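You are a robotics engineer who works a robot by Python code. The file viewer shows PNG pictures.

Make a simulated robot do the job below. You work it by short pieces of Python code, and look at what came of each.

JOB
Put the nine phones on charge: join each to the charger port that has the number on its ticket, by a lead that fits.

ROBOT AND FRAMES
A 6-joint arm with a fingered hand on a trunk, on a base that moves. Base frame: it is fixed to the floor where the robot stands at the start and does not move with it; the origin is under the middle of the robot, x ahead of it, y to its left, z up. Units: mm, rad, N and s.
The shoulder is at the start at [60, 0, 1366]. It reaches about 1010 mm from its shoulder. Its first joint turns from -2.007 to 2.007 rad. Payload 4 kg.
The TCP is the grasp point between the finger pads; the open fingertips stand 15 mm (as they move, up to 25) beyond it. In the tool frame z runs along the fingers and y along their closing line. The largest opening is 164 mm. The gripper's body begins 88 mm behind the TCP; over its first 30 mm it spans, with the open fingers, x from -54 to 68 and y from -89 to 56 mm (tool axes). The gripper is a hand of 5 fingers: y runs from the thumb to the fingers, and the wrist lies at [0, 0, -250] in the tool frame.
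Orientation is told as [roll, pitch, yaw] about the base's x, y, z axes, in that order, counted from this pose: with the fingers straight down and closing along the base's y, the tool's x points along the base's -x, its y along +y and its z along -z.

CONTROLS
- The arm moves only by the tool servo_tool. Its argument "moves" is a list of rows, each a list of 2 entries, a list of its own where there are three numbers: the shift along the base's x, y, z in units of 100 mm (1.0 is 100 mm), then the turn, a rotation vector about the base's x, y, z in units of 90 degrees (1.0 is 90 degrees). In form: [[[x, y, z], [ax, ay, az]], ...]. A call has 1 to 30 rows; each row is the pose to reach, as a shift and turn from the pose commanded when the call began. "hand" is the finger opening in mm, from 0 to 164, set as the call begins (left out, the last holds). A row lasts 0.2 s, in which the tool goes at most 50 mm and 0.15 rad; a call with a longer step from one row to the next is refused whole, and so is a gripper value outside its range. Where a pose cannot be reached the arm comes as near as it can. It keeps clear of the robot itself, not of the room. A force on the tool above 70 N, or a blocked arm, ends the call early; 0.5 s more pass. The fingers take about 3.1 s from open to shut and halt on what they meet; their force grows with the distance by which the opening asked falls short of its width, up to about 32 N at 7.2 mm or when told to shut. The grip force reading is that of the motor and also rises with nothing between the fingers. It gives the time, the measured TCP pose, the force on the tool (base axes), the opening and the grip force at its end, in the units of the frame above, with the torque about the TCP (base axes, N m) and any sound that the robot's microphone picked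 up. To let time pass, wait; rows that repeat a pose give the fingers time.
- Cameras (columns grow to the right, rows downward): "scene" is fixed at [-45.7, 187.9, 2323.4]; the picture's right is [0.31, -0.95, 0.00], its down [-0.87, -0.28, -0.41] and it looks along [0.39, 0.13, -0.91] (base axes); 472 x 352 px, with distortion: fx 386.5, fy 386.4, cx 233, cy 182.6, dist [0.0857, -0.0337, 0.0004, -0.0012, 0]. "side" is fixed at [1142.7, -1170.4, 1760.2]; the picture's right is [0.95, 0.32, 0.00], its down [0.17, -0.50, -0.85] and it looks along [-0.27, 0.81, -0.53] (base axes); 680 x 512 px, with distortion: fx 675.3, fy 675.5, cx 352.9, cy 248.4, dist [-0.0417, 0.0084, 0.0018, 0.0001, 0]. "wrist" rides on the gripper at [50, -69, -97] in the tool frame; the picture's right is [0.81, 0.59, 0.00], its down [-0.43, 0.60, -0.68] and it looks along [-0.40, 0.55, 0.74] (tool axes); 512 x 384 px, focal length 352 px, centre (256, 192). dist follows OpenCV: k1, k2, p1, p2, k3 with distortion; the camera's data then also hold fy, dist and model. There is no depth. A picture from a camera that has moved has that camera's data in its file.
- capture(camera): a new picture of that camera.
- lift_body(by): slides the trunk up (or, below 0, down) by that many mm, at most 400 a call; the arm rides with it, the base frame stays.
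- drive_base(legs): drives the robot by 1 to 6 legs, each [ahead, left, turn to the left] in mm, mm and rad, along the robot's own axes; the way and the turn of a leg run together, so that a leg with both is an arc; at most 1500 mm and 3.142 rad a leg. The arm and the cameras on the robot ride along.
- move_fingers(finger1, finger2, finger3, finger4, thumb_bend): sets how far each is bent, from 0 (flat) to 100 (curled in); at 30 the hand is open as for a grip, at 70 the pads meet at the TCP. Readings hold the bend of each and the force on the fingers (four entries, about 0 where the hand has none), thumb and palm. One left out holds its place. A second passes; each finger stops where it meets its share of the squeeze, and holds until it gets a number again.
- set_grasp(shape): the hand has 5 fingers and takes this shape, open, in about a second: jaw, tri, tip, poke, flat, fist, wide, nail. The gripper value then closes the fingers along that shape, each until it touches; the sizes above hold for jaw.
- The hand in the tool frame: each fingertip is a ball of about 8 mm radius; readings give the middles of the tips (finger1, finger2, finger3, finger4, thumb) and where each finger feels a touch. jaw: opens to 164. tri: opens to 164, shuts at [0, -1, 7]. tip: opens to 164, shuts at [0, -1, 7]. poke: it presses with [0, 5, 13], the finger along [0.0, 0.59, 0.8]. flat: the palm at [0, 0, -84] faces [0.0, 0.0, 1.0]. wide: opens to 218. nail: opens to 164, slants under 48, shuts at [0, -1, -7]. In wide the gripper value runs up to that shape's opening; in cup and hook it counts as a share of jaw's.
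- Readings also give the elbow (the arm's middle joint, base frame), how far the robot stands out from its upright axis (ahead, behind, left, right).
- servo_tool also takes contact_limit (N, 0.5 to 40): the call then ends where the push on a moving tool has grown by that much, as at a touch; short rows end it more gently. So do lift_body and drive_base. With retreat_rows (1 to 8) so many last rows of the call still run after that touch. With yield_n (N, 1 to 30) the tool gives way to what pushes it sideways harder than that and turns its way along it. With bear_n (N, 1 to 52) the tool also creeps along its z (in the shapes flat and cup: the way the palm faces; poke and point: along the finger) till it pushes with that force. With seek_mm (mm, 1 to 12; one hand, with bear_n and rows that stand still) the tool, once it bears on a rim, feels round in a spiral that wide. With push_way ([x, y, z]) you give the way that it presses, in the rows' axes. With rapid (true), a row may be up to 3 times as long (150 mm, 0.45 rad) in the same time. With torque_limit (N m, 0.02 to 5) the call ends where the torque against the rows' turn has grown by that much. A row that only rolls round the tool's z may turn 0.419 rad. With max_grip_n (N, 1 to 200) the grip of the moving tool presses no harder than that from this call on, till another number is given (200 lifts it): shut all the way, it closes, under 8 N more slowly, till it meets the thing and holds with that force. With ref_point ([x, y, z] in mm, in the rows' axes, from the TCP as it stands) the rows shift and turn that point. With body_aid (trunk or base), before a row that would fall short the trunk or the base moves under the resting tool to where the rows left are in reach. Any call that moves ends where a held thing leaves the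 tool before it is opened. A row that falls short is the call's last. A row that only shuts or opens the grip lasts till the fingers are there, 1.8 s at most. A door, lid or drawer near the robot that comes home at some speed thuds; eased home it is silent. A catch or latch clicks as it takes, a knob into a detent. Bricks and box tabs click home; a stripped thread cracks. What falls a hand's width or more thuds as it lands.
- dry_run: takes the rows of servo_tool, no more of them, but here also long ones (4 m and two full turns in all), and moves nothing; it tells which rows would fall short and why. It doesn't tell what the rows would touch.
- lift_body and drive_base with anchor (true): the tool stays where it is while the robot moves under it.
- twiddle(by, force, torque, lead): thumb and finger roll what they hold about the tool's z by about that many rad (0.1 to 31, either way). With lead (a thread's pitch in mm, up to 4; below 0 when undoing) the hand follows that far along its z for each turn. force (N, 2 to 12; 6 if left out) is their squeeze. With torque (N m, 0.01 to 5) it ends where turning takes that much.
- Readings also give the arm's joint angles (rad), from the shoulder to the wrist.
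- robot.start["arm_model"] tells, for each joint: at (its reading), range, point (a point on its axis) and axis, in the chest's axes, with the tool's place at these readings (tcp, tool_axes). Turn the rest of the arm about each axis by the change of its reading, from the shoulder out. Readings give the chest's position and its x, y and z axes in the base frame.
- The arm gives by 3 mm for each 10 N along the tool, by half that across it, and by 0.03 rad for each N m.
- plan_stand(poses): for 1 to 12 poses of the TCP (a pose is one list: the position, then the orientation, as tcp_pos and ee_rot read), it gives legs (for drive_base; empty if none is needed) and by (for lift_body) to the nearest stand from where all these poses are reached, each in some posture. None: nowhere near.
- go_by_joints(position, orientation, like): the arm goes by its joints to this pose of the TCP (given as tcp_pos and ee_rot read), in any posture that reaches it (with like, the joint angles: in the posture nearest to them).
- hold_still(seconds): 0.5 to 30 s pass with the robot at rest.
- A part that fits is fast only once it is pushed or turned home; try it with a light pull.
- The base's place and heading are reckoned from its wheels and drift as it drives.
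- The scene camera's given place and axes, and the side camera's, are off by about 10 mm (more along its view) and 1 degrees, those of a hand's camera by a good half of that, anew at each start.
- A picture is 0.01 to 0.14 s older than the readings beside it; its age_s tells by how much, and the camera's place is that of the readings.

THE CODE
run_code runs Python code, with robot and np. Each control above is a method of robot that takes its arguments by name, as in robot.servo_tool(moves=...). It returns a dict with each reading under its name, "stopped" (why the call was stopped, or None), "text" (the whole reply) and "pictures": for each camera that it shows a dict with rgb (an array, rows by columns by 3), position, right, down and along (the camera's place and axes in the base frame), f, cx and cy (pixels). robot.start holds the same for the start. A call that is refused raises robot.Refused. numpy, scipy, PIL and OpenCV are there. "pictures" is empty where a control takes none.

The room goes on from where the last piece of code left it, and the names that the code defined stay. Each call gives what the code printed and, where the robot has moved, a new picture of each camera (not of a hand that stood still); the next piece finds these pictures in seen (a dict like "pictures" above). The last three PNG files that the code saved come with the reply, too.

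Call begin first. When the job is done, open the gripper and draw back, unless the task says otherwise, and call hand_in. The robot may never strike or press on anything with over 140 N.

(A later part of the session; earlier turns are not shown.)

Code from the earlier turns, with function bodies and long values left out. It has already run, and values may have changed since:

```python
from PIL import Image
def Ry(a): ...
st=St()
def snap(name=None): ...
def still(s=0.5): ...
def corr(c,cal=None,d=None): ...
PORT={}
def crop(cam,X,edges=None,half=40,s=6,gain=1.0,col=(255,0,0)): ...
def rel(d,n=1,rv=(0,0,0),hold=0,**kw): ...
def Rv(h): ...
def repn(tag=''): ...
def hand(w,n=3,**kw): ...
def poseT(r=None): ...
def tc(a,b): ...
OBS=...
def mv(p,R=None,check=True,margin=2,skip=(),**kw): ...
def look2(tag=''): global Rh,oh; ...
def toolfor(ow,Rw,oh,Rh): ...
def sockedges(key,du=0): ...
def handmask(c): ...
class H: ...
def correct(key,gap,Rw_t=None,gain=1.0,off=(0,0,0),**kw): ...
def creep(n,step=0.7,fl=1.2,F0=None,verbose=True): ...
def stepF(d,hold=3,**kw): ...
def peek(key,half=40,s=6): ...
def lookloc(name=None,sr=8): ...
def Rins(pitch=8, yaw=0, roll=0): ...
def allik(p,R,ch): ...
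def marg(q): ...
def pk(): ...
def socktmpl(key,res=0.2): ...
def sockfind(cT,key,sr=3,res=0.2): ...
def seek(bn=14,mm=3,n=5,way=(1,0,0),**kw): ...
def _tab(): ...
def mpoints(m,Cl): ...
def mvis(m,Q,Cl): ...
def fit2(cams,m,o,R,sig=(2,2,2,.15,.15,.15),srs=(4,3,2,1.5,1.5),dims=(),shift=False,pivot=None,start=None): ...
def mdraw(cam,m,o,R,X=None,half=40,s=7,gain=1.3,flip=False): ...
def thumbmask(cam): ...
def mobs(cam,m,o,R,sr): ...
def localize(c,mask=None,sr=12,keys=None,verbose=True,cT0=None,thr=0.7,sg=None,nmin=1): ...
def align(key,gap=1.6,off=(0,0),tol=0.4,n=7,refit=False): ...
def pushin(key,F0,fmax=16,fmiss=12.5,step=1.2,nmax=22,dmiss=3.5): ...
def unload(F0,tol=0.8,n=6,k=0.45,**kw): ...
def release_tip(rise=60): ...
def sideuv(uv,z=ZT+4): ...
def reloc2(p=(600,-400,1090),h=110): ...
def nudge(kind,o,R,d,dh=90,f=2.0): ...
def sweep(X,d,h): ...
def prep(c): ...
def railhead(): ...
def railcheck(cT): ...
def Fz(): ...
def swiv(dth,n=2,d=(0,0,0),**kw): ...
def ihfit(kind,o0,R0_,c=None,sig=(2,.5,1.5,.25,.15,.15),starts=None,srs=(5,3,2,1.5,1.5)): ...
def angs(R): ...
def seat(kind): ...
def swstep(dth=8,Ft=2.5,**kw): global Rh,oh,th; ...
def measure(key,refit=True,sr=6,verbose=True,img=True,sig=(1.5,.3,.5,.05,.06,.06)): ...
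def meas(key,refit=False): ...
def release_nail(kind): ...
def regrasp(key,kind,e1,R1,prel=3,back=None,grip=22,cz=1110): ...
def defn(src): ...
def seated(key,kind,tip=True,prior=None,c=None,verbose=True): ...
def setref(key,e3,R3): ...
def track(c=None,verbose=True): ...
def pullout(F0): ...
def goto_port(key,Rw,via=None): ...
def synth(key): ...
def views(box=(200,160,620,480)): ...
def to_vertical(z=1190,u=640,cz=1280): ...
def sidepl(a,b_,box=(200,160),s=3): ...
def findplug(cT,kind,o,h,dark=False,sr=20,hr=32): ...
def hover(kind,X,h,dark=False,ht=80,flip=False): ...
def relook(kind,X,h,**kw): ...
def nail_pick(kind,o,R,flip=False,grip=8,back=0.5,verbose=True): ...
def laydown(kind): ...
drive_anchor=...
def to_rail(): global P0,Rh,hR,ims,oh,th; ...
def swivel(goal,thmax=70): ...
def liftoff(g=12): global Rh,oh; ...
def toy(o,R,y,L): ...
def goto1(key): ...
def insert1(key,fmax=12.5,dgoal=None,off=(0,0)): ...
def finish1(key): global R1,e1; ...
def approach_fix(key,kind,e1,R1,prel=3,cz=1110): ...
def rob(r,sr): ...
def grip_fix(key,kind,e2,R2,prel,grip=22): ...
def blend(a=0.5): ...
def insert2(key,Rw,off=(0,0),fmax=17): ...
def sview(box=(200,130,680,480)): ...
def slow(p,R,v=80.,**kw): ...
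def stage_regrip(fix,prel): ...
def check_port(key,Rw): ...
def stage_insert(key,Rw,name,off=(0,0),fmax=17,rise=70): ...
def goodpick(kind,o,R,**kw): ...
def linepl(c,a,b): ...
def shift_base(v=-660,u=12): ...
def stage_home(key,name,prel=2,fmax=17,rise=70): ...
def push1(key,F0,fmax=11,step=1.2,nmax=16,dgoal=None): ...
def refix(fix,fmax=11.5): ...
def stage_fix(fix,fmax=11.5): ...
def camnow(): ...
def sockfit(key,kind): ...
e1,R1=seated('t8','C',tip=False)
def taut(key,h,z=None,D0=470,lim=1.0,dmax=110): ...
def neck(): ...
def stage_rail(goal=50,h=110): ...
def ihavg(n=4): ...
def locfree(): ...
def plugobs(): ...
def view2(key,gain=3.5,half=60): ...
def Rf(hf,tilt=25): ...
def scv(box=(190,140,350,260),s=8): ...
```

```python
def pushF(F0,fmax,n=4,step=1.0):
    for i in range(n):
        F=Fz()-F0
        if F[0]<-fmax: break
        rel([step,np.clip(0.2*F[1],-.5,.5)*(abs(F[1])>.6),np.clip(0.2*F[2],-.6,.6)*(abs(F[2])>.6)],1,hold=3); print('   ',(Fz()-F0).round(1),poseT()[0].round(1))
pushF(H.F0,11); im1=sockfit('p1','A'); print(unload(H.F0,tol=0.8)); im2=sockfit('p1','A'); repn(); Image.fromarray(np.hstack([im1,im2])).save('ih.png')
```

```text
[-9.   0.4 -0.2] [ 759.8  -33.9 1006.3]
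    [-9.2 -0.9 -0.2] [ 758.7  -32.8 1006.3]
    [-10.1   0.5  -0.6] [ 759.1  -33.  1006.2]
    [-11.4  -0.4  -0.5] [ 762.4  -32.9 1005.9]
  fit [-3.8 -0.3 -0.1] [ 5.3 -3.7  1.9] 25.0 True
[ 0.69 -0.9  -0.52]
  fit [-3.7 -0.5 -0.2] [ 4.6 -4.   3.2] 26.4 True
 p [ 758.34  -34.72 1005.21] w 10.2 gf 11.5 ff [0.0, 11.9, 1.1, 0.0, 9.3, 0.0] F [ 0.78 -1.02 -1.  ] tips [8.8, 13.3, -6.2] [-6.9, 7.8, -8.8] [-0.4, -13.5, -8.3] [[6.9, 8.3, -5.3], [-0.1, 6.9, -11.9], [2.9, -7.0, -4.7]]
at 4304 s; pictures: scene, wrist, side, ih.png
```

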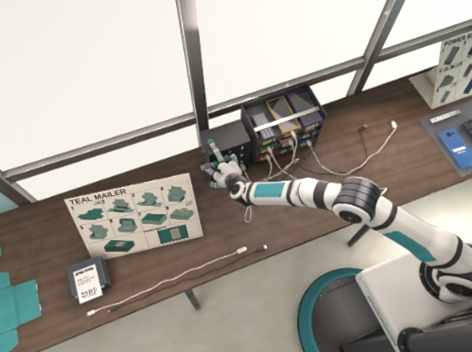

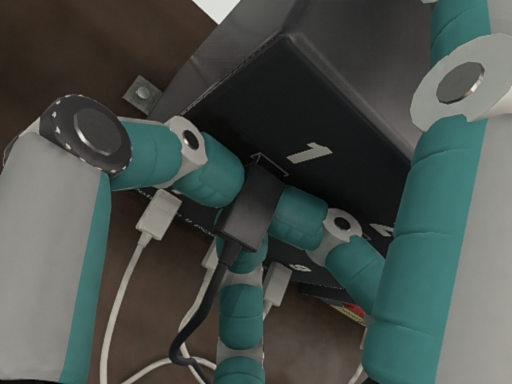

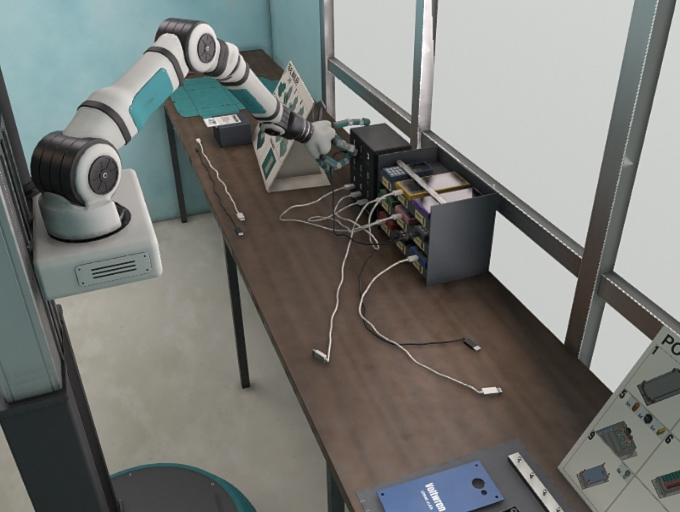

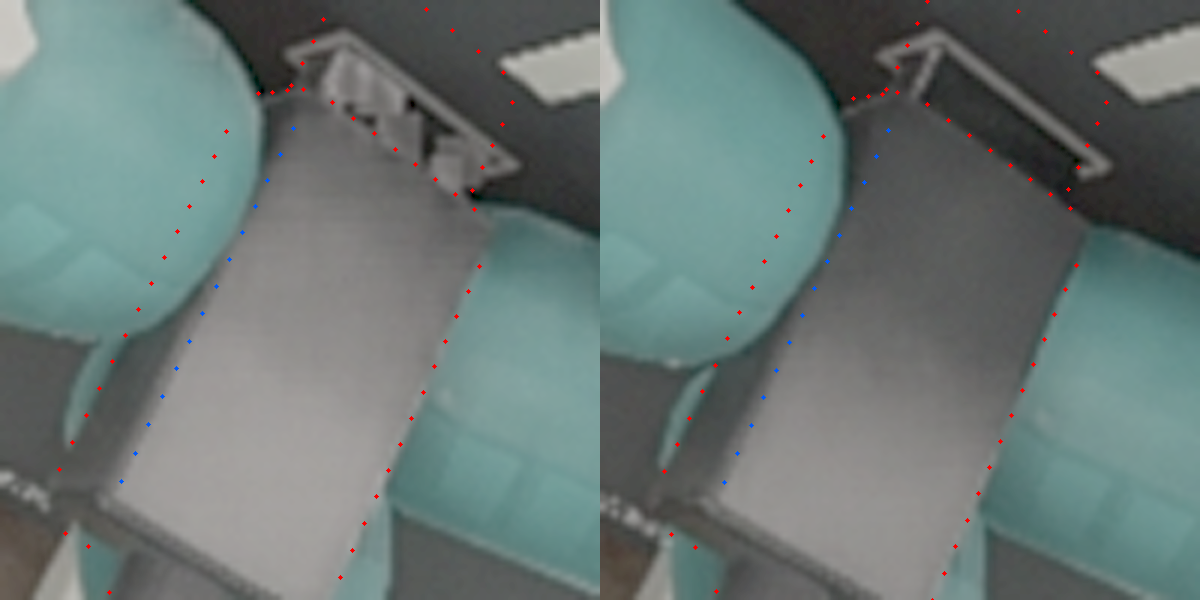

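```python
ims=[]
for w_ in (15,21,30):
    hand(w_,6); c=snap(); ims.append(crop(corr(c),PORT['p1']-[20,0,0],None,80,3,2.0)); repn(str(w_))
Image.fromarray(np.hstack(ims)).save('ih2.png'); im=sockfit('p1','A'); Image.fromarray(im).save('ih.png')
```

```text
15 p [ 758.06  -34.75 1005.61] w 13.8 gf 0.1 ff [0.2, 0.5, 0.0, 0.0, 0.4, 0.0] F [-0.29 -0.4  -0.36] tips [9.5, 14.5, -6.4] [-6.3, 9.2, -9.1] [-0.4, -15.2, -8.1] [[7.3, 7.7, -5.8], [1.7, -6.8, -7.2]] 
21 p [ 758.06  -34.75 1005.61] w 21.5 gf 0.0 ff [0.1, 0.0, 0.0, 0.0, 0.0, 0.0] F [ 0.05 -0.08  0.11] tips [10.5, 15.1, -6.7] [-11.4, 14.2, -8.1] [0.4, -18.0, -8.6] [] 
30 p [ 758.06  -34.75 1005.61] w 29.2 gf 0.1 ff [0.1, 0.2, 0.1, 0.1, 0.0, 0.0] F [-0.25 -0.04 -0.1 ] tips [13.9, 17.8, -7.3] [-12.8, 17.7, -8.0] [0.1, -23.4, -7.2] [] 
  fit [-3.7 -1.  -0.9] [ 0.3  3.3 -0.6] 32.1 True
at 4309 s; pictures: scene, wrist, side, ih2.png, ih.png
```

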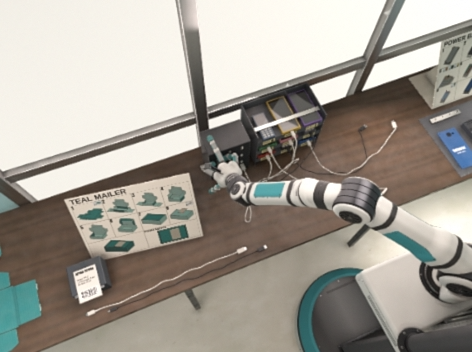

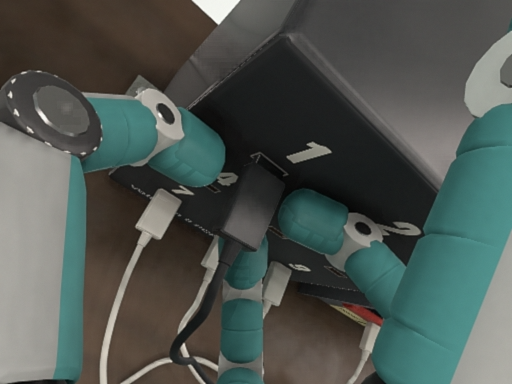

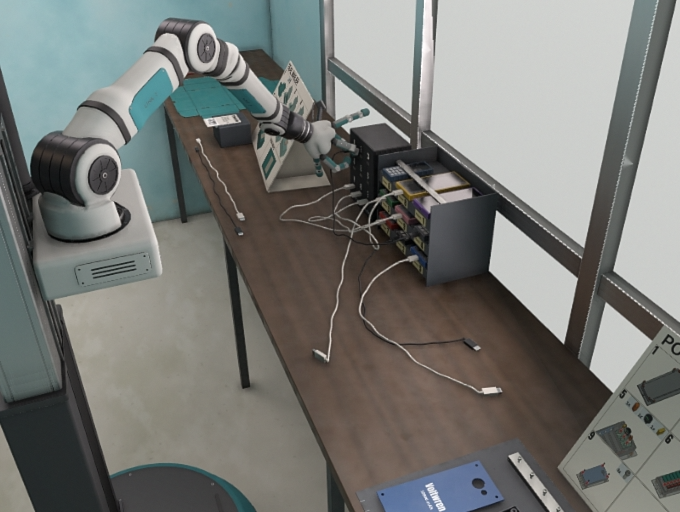

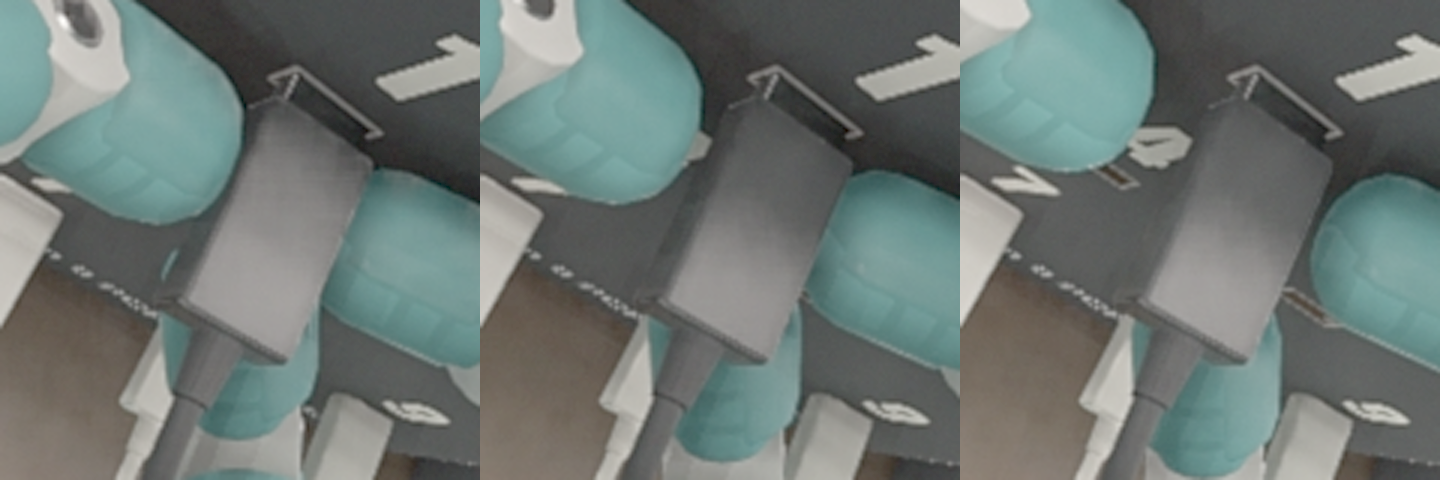

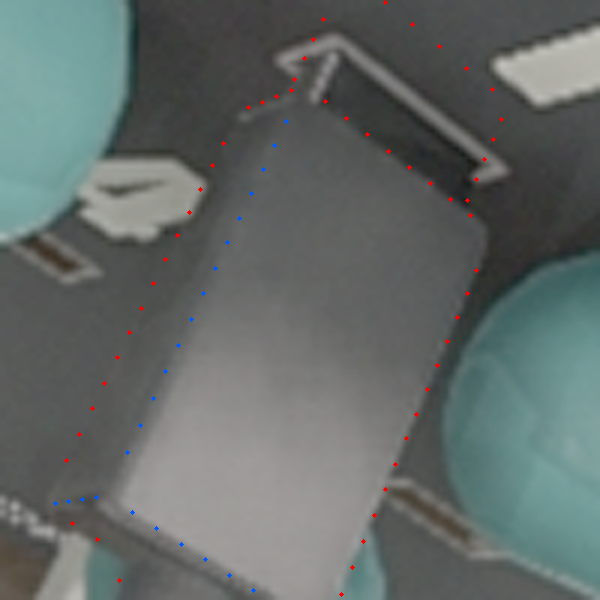

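```python
ims=[]; p,R=poseT()
for d_,w_ in ((-R[:,2]*8,44),(-R[:,2]*10+[0,0,4],60),(-R[:,2]*15+[0,0,6],70)):
    rel(d_,2,hold=3,hand=w_); c=snap(); ims.append(c['rgb']); repn(str(w_))
Image.fromarray(np.hstack(ims)).save('ih2.png'); still(0.5); im=sockfit('p1','A'); Image.fromarray(im).save('ih.png')
```

```text
44 p [ 751.98  -35.06 1010.41] w 42.3 gf 0.1 ff [0.0, 0.0, 0.1, 0.0, 0.0, 0.0] F [-0.27 -0.24  0.24] tips [18.7, 23.9, -8.3] [-17.5, 24.2, -6.5] [-0.1, -30.1, -7.0] [] 
60 p [ 742.6   -35.77 1020.91] w 59.1 gf 0.1 ff [0.1, 0.1, 0.0, 0.0, 0.0, 0.0] F [-0.13 -0.19 -0.01] tips [22.4, 29.8, -0.4] [-21.7, 30.9, 0.1] [-0.4, -37.8, -0.9] [] 
70 p [ 730.7   -36.87 1034.11] w 70.3 gf 0.1 ff [0.0, 0.0, 0.1, 0.0, 0.0, 0.0] F [ 0.15 -0.04 -0.1 ] tips [25.3, 33.0, 5.9] [-24.6, 34.9, 6.6] [0.0, -43.2, 6.1] [] 
  fit [-3.9 -0.7 -0.4] [0.  0.1 0.8] 46.2 True
at 4313 s; pictures: scene, wrist, side, ih2.png, ih.png
```

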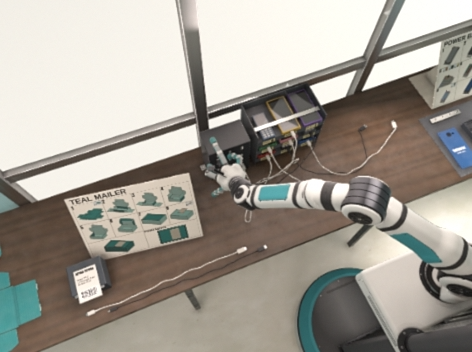

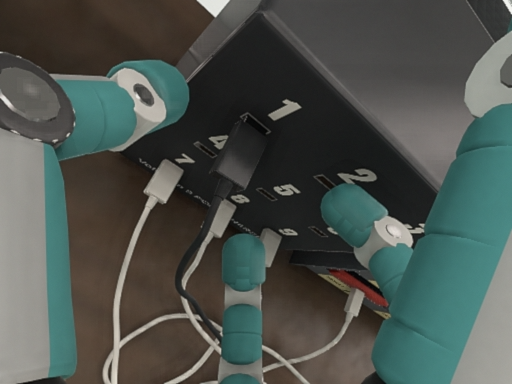

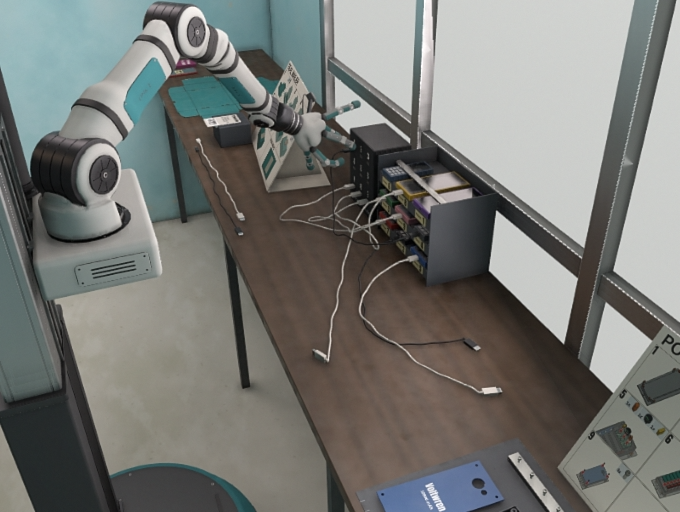

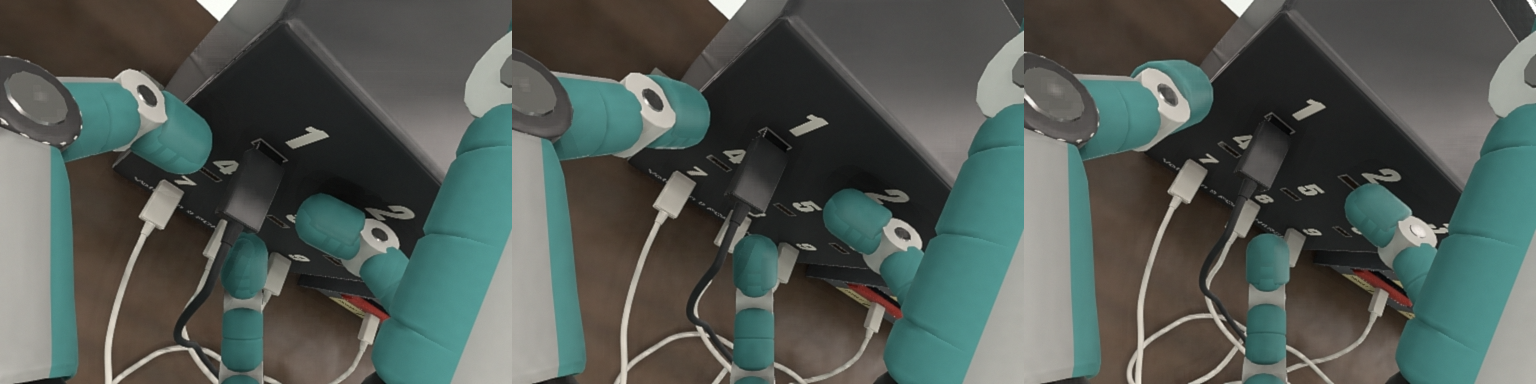

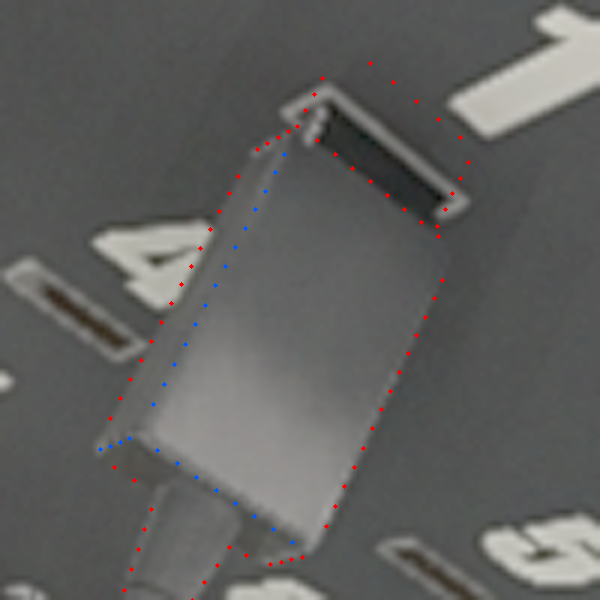

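```python
e1,R1=H.so-PORT['p1'],H.sR; approach_fix('p1','A',e1,R1,3); Image.fromarray(H.sim).save('ih.png'); print(H.score)
```

```text
Traceback (most recent call last):
  File "code345", line 1, in <module>
    e1,R1=H.so-PORT['p1'],H.sR; approach_fix('p1','A',e1,R1,3); Image.fromarray(H.sim).save('ih.png'); print(H.score)
                                ~~~~~~~~~~~~^^^^^^^^^^^^^^^^^^
  File "code80", line 41, in mv
    if cl[0]<min(margin,c0-1.5): raise RuntimeError(f'clearance {cl}')
                                 ^^^^^^^^^^^^^^^^^^^^^^^^^^^^^^^^^^^^^
RuntimeError: clearance (1.0, 'signtop', 'finger4.2')
at 4326 s; pictures: scene, wrist, side
```

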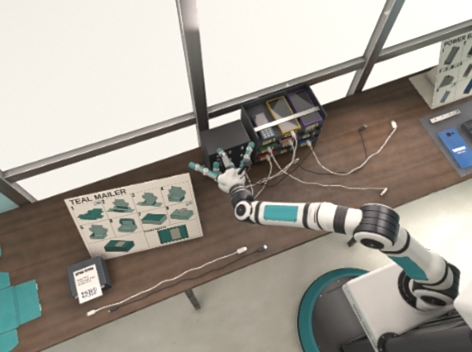

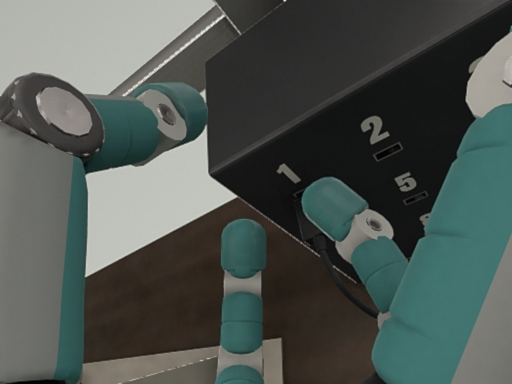

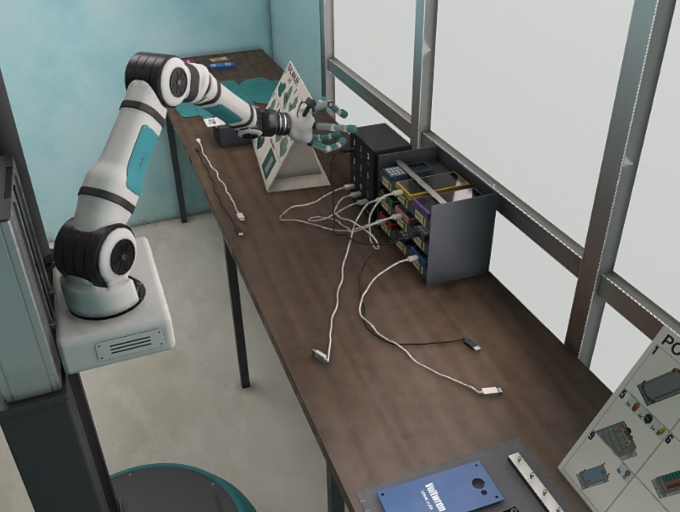

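```python
OBS['sign']=([585,88,800],[750,530,990]); OBS['signtop']=([640,90,800],[745,530,1120])
defn('''
def approach_last(key,kind,e1,R1,prel):
    m=MODEL[kind]; back=m['L']-9; o1=PORT[key]+e1; G=o1-back*R1[:,0]; a=eul(R1); Rg=Rins(a[1]+prel,a[2]*0.5); pg=G-Rg@GPT
    mv(pg-H.d[:3]+[-3,0,26],Rg,contact_limit=3); still(0.5)
    if st.r['stopped']: raise RuntimeError(st.r['stopped'])
    H.e2,H.R2=seated(key,kind,tip=False,prior=(e1,R1)); H.v.append(H.cT); print('  q',st.r['joint angles'])
''')
approach_last('p1','A',e1,R1,3); Image.fromarray(H.sim).save('ih.png'); print(H.score)
```

```text
seated p1 [-2.94 -0.23  0.1 ] [-1.5 -1.7 -0.2] 83 0.52 41.6 
  q [-0.82, 0.855, 0.0, 1.501, 1.025, -1.03, 2.496]
41.6
at 4329 s; pictures: scene, wrist, side, ih.png
```

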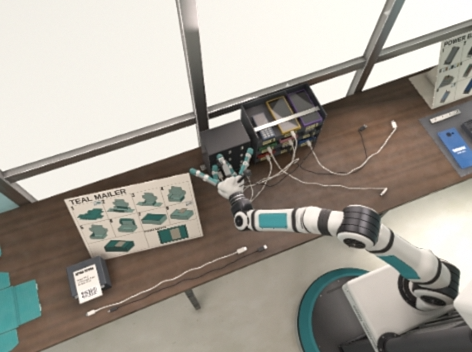

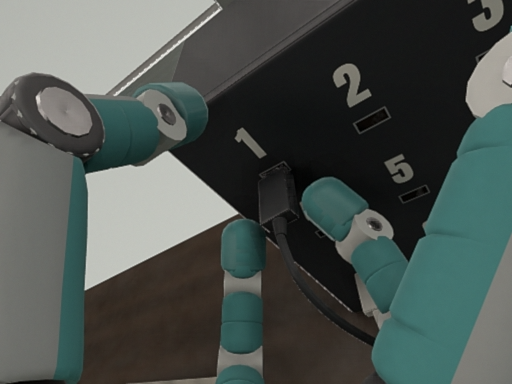

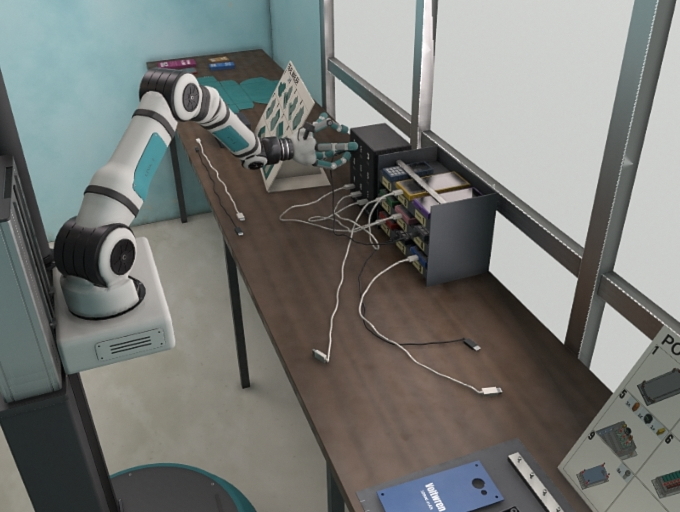

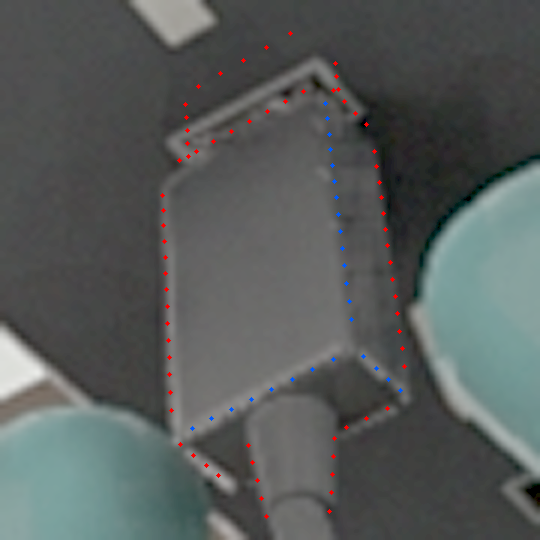

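```python
grip_fix('p1','A',H.e2,H.R2,3); pullout(H.F0); track(); Image.fromarray(np.hstack([H.im,H.tim])).save('ih.png'); repn(); H.bias=np.zeros(3); Rw=np.eye(3); print(check_port('p4',Rw))
```

```text
  seated p1 [-1.8  -0.35  0.54] [-1.9 -5.1 -1.9] 81 0.46 41.9 
  seated p1 [-2.65 -0.61  0.13] [-1.4 -6.1 -0.4] 65 0.51 32.7 
  grip err [ 1.6  0.9 -1.2] F [-0.3 -0.1 -0. ]
  gripped p [ 742.83  -35.74 1012.71] w 2.3 gf 22.1 ff [0.0, 17.0, 15.5, 0.1, 22.1, 0.0] F [-1.21 -0.3   0.06] tips [6.5, 8.2, 7.1] [-6.6, 8.5, 7.4] [0.5, -10.3, 6.3] [[3.7, 3.2, 7.1], [-3.9, 5.2, 7.1], [0.7, -5.1, 7.7]] 
  seated p1 [-2.78 -0.62  0.11] [-2.2 -8.5 -0.7] 62 0.63 24.4 
  inhand [ 0.71 -1.64 23.67] [ 6.6 -0.5  0.1]
  pull [2.7, 1.7, 0.8, 0.5, 0.3]
  track d [ 0.17  0.6  -0.42] [-0.2  1.3  1.5] 21.8 ref 24.5
 p [ 725.    -34.53 1013.91] w 2.3 gf 21.6 ff [0.1, 17.6, 16.4, 0.0, 21.6, 0.0] F [ 0.03  0.05 -0.24] tips [4.6, 8.1, 7.0] [-6.6, 8.5, 7.4] [0.5, -10.3, 6.3] [[3.3, 5.1, 6.3], [-4.3, 5.4, 6.5], [-0.4, -4.8, 7.3]] 
  tool [ 0.1  5.3 -1.9] 0.0 [-0.82  1.03  0.    1.39  1.06 -1.05  2.52] (8.7, 'charger', 'thumb_bend.2')
True
at 4352 s; pictures: scene, wrist, side, ih.png
```

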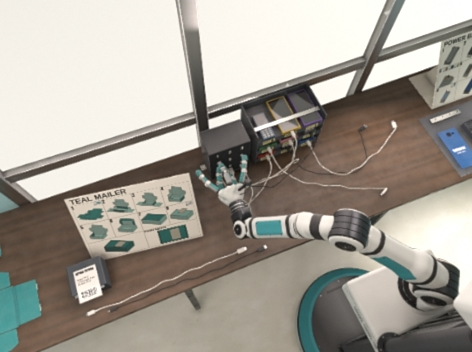

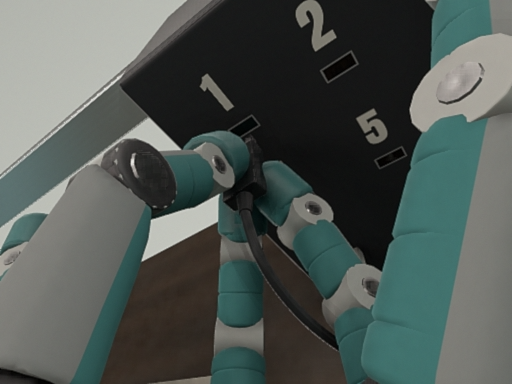

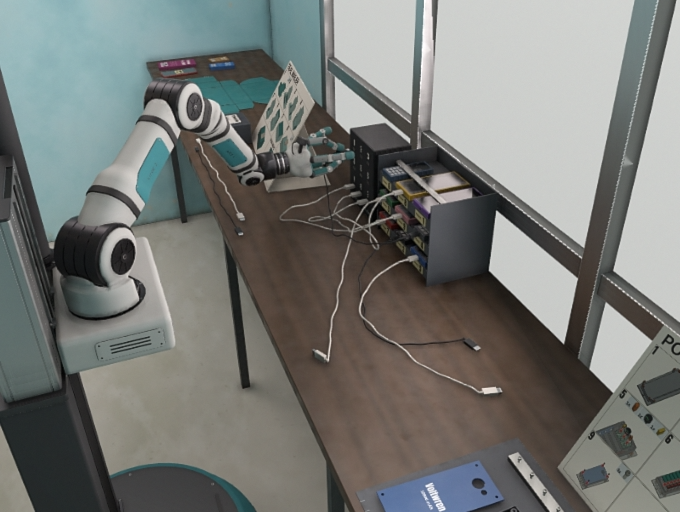

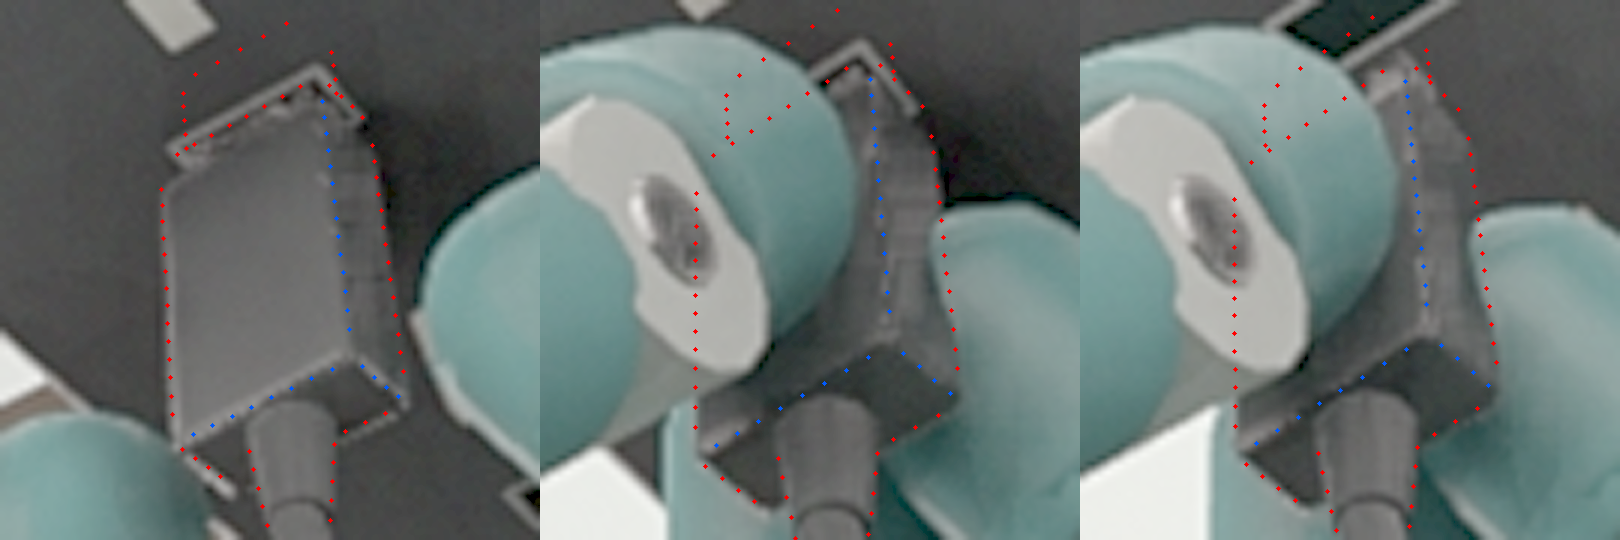

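```python
blend(0.5); Rw=Ry(np.radians(-2.5)); goto_port('p4',Rw); print(stage_insert('p4',Rw,'L9',rise=30))
```

```text
q [-0.848, 0.983, 0.0, 1.487, 1.03, -1.112, 2.576] F [-0.2 -0.3  0. ]
  loc ['p1', 'pd4', 'p5', 'pd5', 'pd8'] rms 0.2 d [-1.73 -0.9   1.34] [-0.05 -0.01 -0.01]
  tip-socket [-17.92  -1.14   5.49] eul [-0.23 -2.36  0.18]
   align [[-3.4, 0.2, 0.3], [-1.8, -0.3, -0.2]]
  F1 [-0.1  0.3 -0.2] eul [ 0.1 -2.5 -0.3] tool [ 0.1  3.5 -1.4]
   push -1.0,0.0,-0.1|0.3,-0.8,-0.2  0.9,-0.1,0.1|0.3,-0.7,0.2  2.5,-1.4,-0.1|-0.0,-0.3,-0.2  3.6,-0.5,-0.3|-1.0,-0.6,1.6  3.4,-1.2,0.8|-1.8,-0.4,1.0  5.0,-0.4,0.2|-3.1,-1.0,0.7  5.3,-0.8,0.6|-4.7,-0.1,0.3  5.7,-0.3,1.0|-5.9,-0.9,0.4  6.6,-0.7,0.9|-7.2,-0.7,0.1  7.0,-0.7,1.1|-9.7,-0.5,0.1  9.5,0.1,0.2|-11.8,-0.1,-0.3  10.7,-0.5,0.4|-9.4,0.3,0.2  12.3,-0.1,0.8|-9.8,-0.2,-0.3  12.6,0.1,0.7|-12.2,0.6,0.5  12.8,0.1,0.7|-14.5,0.8,0.6  12.9,0.0,0.7|-17.7,0.8,0.8
  track d [-2.64  0.5  -1.09] [-0.3  3.4  1.6] 22.5 ref 24.5
[ 0.78 -0.44 -0.18]
  seated p4 [ 0.98 -0.21 -0.02] [-1.7 -0.1  0. ] 62 0.38 36.5 
True
at 4386 s; pictures: scene, wrist, side, ih.png
```

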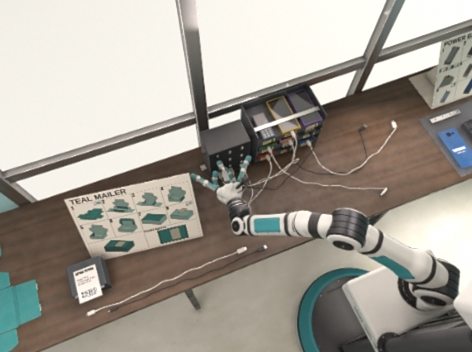

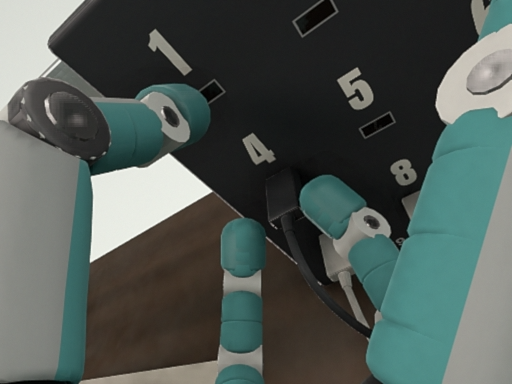

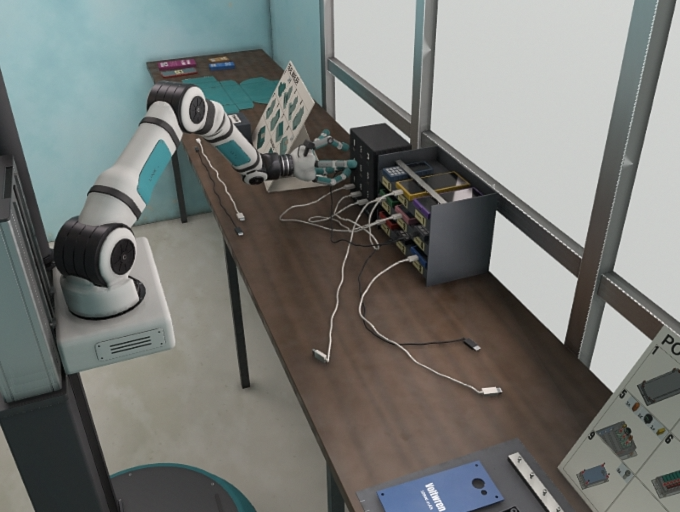

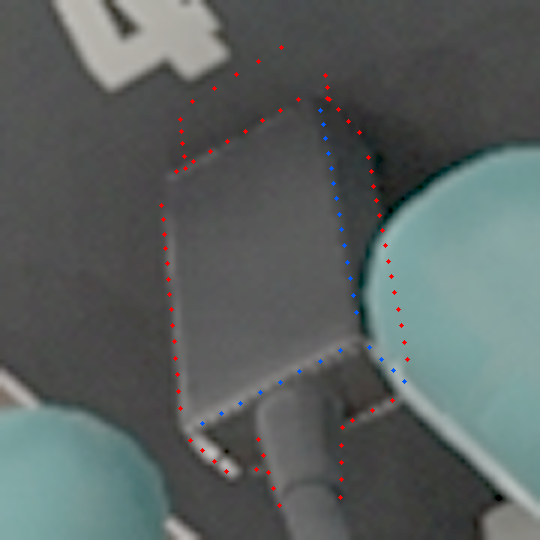

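```python
plugobs(); rel([-6,0,40],4,hold=1,contact_limit=4); to_vertical(); sc=sview(); H.kind='A'; H.dark=False; H.bias=np.zeros(3); H.off=np.zeros(2)
X,h=sidepl((846,783),(905,780),box=(200,130)); print(X,h); drive_anchor(15,-620)
mv([660,-740,1080],Rv(h)); o,R=hover('A',X,h); Image.fromarray(H.im).save('ih.png'); print(st.r['joint angles'])
```

```text
vertical [0.01, 0.452, 0.0, 1.644, -0.005, 1.042, 1.573]
[ 721.44 -846.35  855.3 ] -17.56336015896059
base [  10.25 -625.78    0.61] 
plug [ 736.1 -857.5  855. ] -14.6 91 0.41 60.3
[0.304, 1.197, 0.0, 0.958, -0.005, 0.976, 1.593]
at 4412 s; pictures: scene, wrist, side, side.png, ih.png
```

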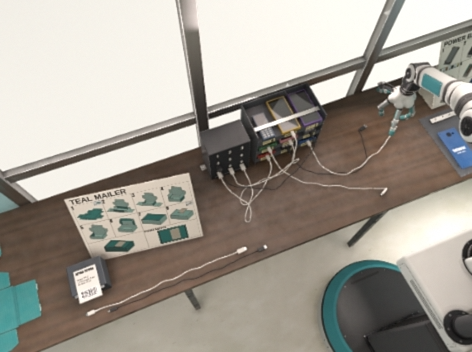

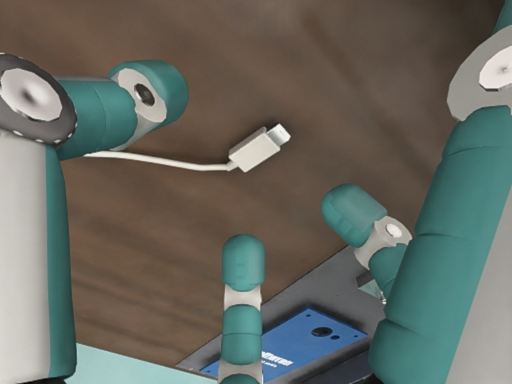

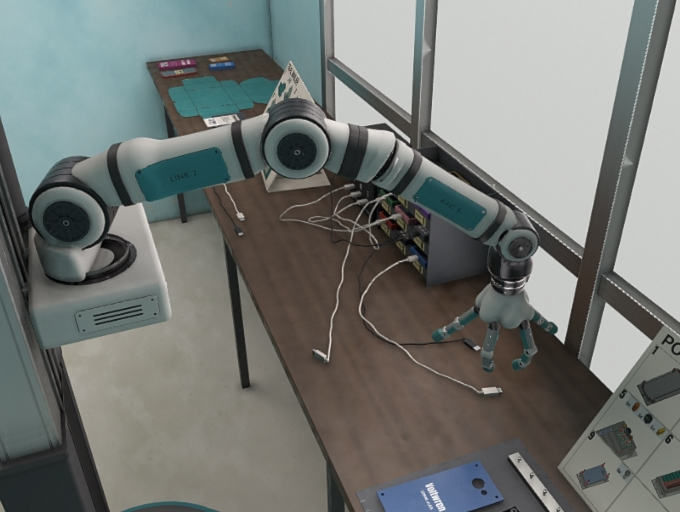

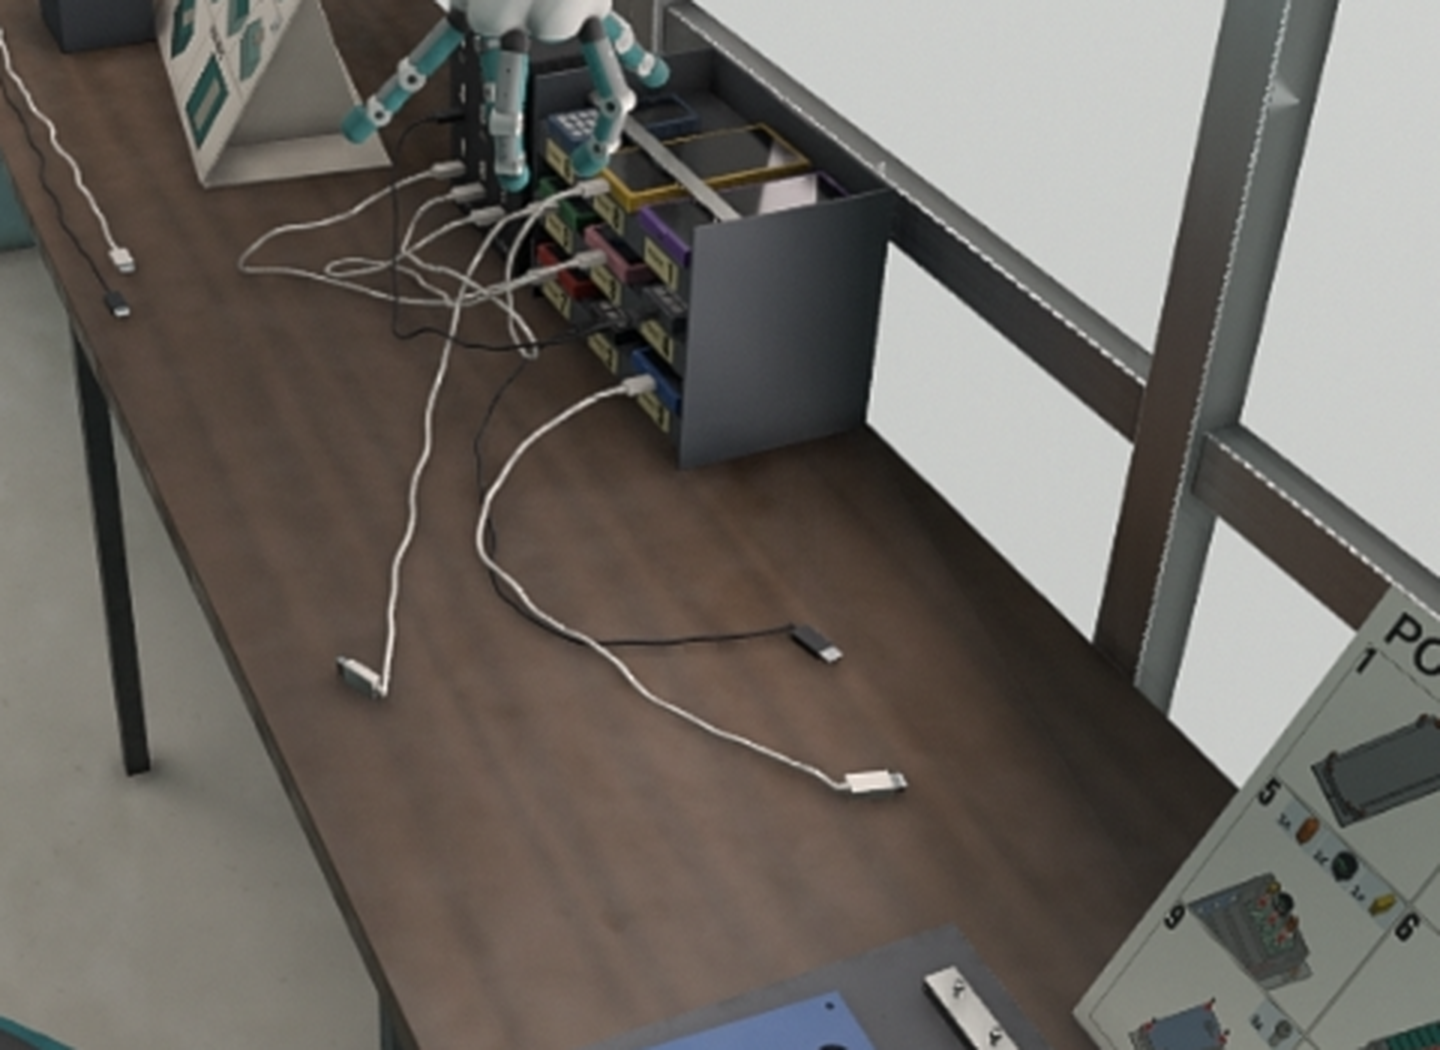

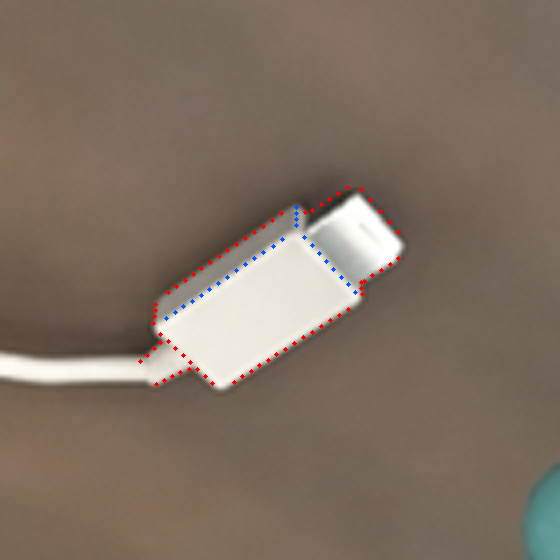

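```python
ok=goodpick('A',o,R,back=1.0); print(ok, st.r['joint angles'])
if ok: slow([680,-780,960],Rv(-10),120); slow([600,-620,1070],Rv(20),120); still(0.5); repn()
```

```text
picked p [ 721.28 -852.64  874.01] w 17.0 gf 8.1 ff [0.1, 3.4, 3.2, 0.1, 6.6, 0.0] F [0.04 0.32 0.04] tips [10.1, 13.0, -8.1] [-9.4, 12.6, -7.7] [-0.1, -15.6, -7.9] [[9.3, 5.3, -4.0], [-8.7, 5.6, -4.3], [0.5, -10.1, -6.8]] 
  in hand [14.1 -1.  -4. ] th -1 yaw 2 roll 2 29.9
True [0.351, 1.258, 0.0, 0.998, -0.002, 0.883, 1.484]
 p [ 599.72 -620.39 1068.51] w 16.9 gf 7.7 ff [0.0, 3.5, 3.5, 0.0, 7.1, 0.0] F [-0.15  0.23  0.1 ] tips [9.1, 13.6, -8.0] [-10.0, 12.3, -7.9] [-0.1, -15.6, -7.9] [[9.6, 6.4, -4.5], [-9.6, 5.1, -4.4], [0.0, -9.3, -8.2]]
at 4427 s; pictures: scene, wrist, side, ih.png
```

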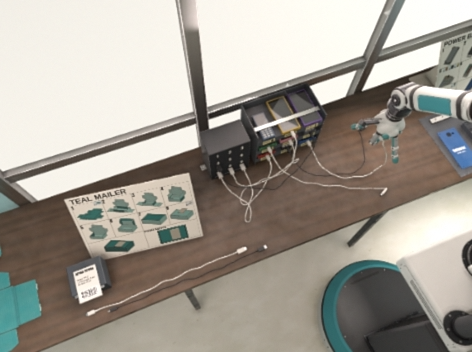

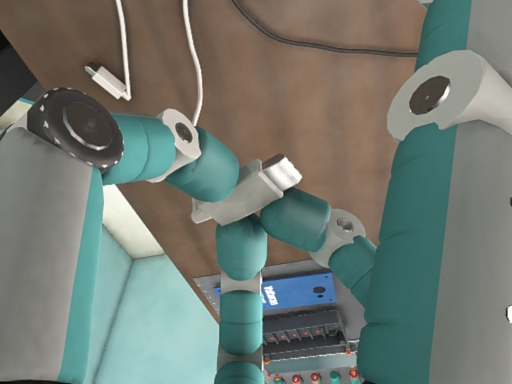

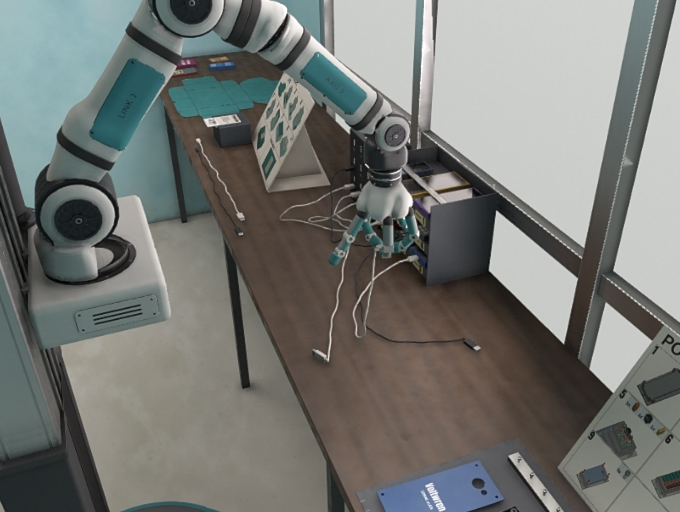

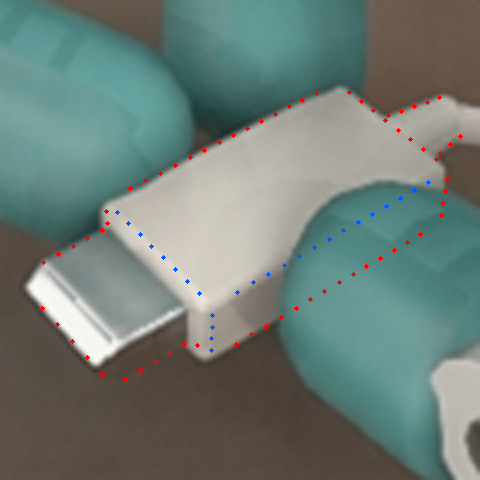

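```python
stage_rail(57); ihbest(10)
```

```text
base [  17.58 -484.34    0.61] 
  loc ['t1', 'td9', 'td2', 'tt1', 's1'] rms 0.06 d [-2.89  3.58 -0.35] [ 0.05 -0.   -0.55]
over rail [14.9 -1.  -4.3] th -0 yaw 0 roll 5 32.0
seated p [ 780.59 -490.91 1062.13] w 17.8 gf 4.1 ff [0.0, 1.7, 2.4, 0.0, 5.0, 0.1] F [-0.02  1.26  4.54] tips [9.6, 11.9, -7.8] [-9.5, 12.1, -6.9] [0.0, -15.4, -8.1] [[9.6, 6.0, -8.2], [-9.0, 6.8, -8.6], [-0.6, -10.3, -7.4]] 
   [15.  -0.9 -6.7] th 1 yaw 0 roll -0 35.6
8 | th 8 yaw -1 roll -0 cen [ 1.1 -0.6 -7. ] sc 36.5 w 17.4 ff [0.0, 1.3, 2.6, 0.1, 3.6] F [0.2 0.3 2.7] b 20.0
16 | th 16 yaw -2 roll -0 cen [ 1.1 -0.6 -7.6] sc 36.4 w 17.6 ff [0.0, 1.6, 2.4, 0.0, 3.4] F [-0.5 -0.1  1.4] b 20.0
24 | th 21 yaw -3 roll -2 cen [ 1.3 -0.7 -8.6] sc 37.1 w 16.6 ff [0.1, 1.7, 1.1, 0.1, 2.6] F [-0.3  0.2  0.7] b 20.0
32 | th 27 yaw -1 roll -8 cen [ 1.6 -0.6 -8.6] sc 42.4 w 15.3 ff [0.1, 1.4, 0.9, 0.0, 1.9] F [-0.2 -0.   0.1] b 17.0
40 | th 37 yaw 0 roll -16 cen [ 2.3 -0.  -9.3] sc 45.8 w 13.5 ff [0.1, 2.8, 0.7, 0.1, 3.1] F [-0.1 -0.  -0. ] b 20.0
48 | th 46 yaw 3 roll -16 cen [  3.2  -0.1 -10.4] sc 41.9 w 13.2 ff [0.0, 3.1, 0.1, 0.1, 2.2] F [0.2 0.5 0.9] b 16.0
56 | th 52 yaw 1 roll -16 cen [  3.5  -0.4 -10.9] sc 42.9 w 13.1 ff [0.0, 3.5, 0.0, 0.1, 3.0] F [0.4 0.1 0.5] b 18.0
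64 | th 57 yaw 2 roll -20 cen [  4.6  -0.7 -11.3] sc 48.5 w 13.0 ff [0.0, 5.0, 0.0, 0.0, 3.0] F [ 0.1 -0.2  1.1] b 19.0
off p [ 739.15 -491.25 1078.03] w 11.2 gf 8.7 ff [0.0, 6.8, 1.5, 0.0, 6.7, 0.0] F [-0.23  0.21  0.17] tips [7.4, 11.8, -6.3] [-6.1, 8.8, -9.9] [-0.3, -12.4, -8.1] [[6.5, 7.8, -5.6], [-0.9, 6.9, -11.8], [3.2, -8.5, -4.5]] 
   [12.   0.3  0.5] th 54 yaw 1 roll -16 38.9
   42.0 [11.9  0.4  0.7] th 54 yaw 1 roll -16 [[-8.4, -6.8, -2.6], [-9.2, 9.8, -1.4]]
   41.4 [11.9  0.4  0.7] th 54 yaw 1 roll -16 [[-8.4, -6.8, -2.6], [-9.2, 9.8, -1.4]]
   41.3 [11.9  0.4  0.7] th 54 yaw 1 roll -15 [[-8.4, -6.8, -2.6], [-9.2, 9.8, -1.4]]
   41.2 [11.9  0.4  0.7] th 54 yaw 1 roll -15 [[-8.4, -6.8, -2.6], [-9.2, 9.8, -1.4]]
   41.1 [11.9  0.4  0.7] th 54 yaw 1 roll -16 [[-8.4, -6.8, -2.6], [-9.2, 9.8, -1.4]]
at 4468 s; pictures: scene, wrist, side, ih.png, ih2.png
```

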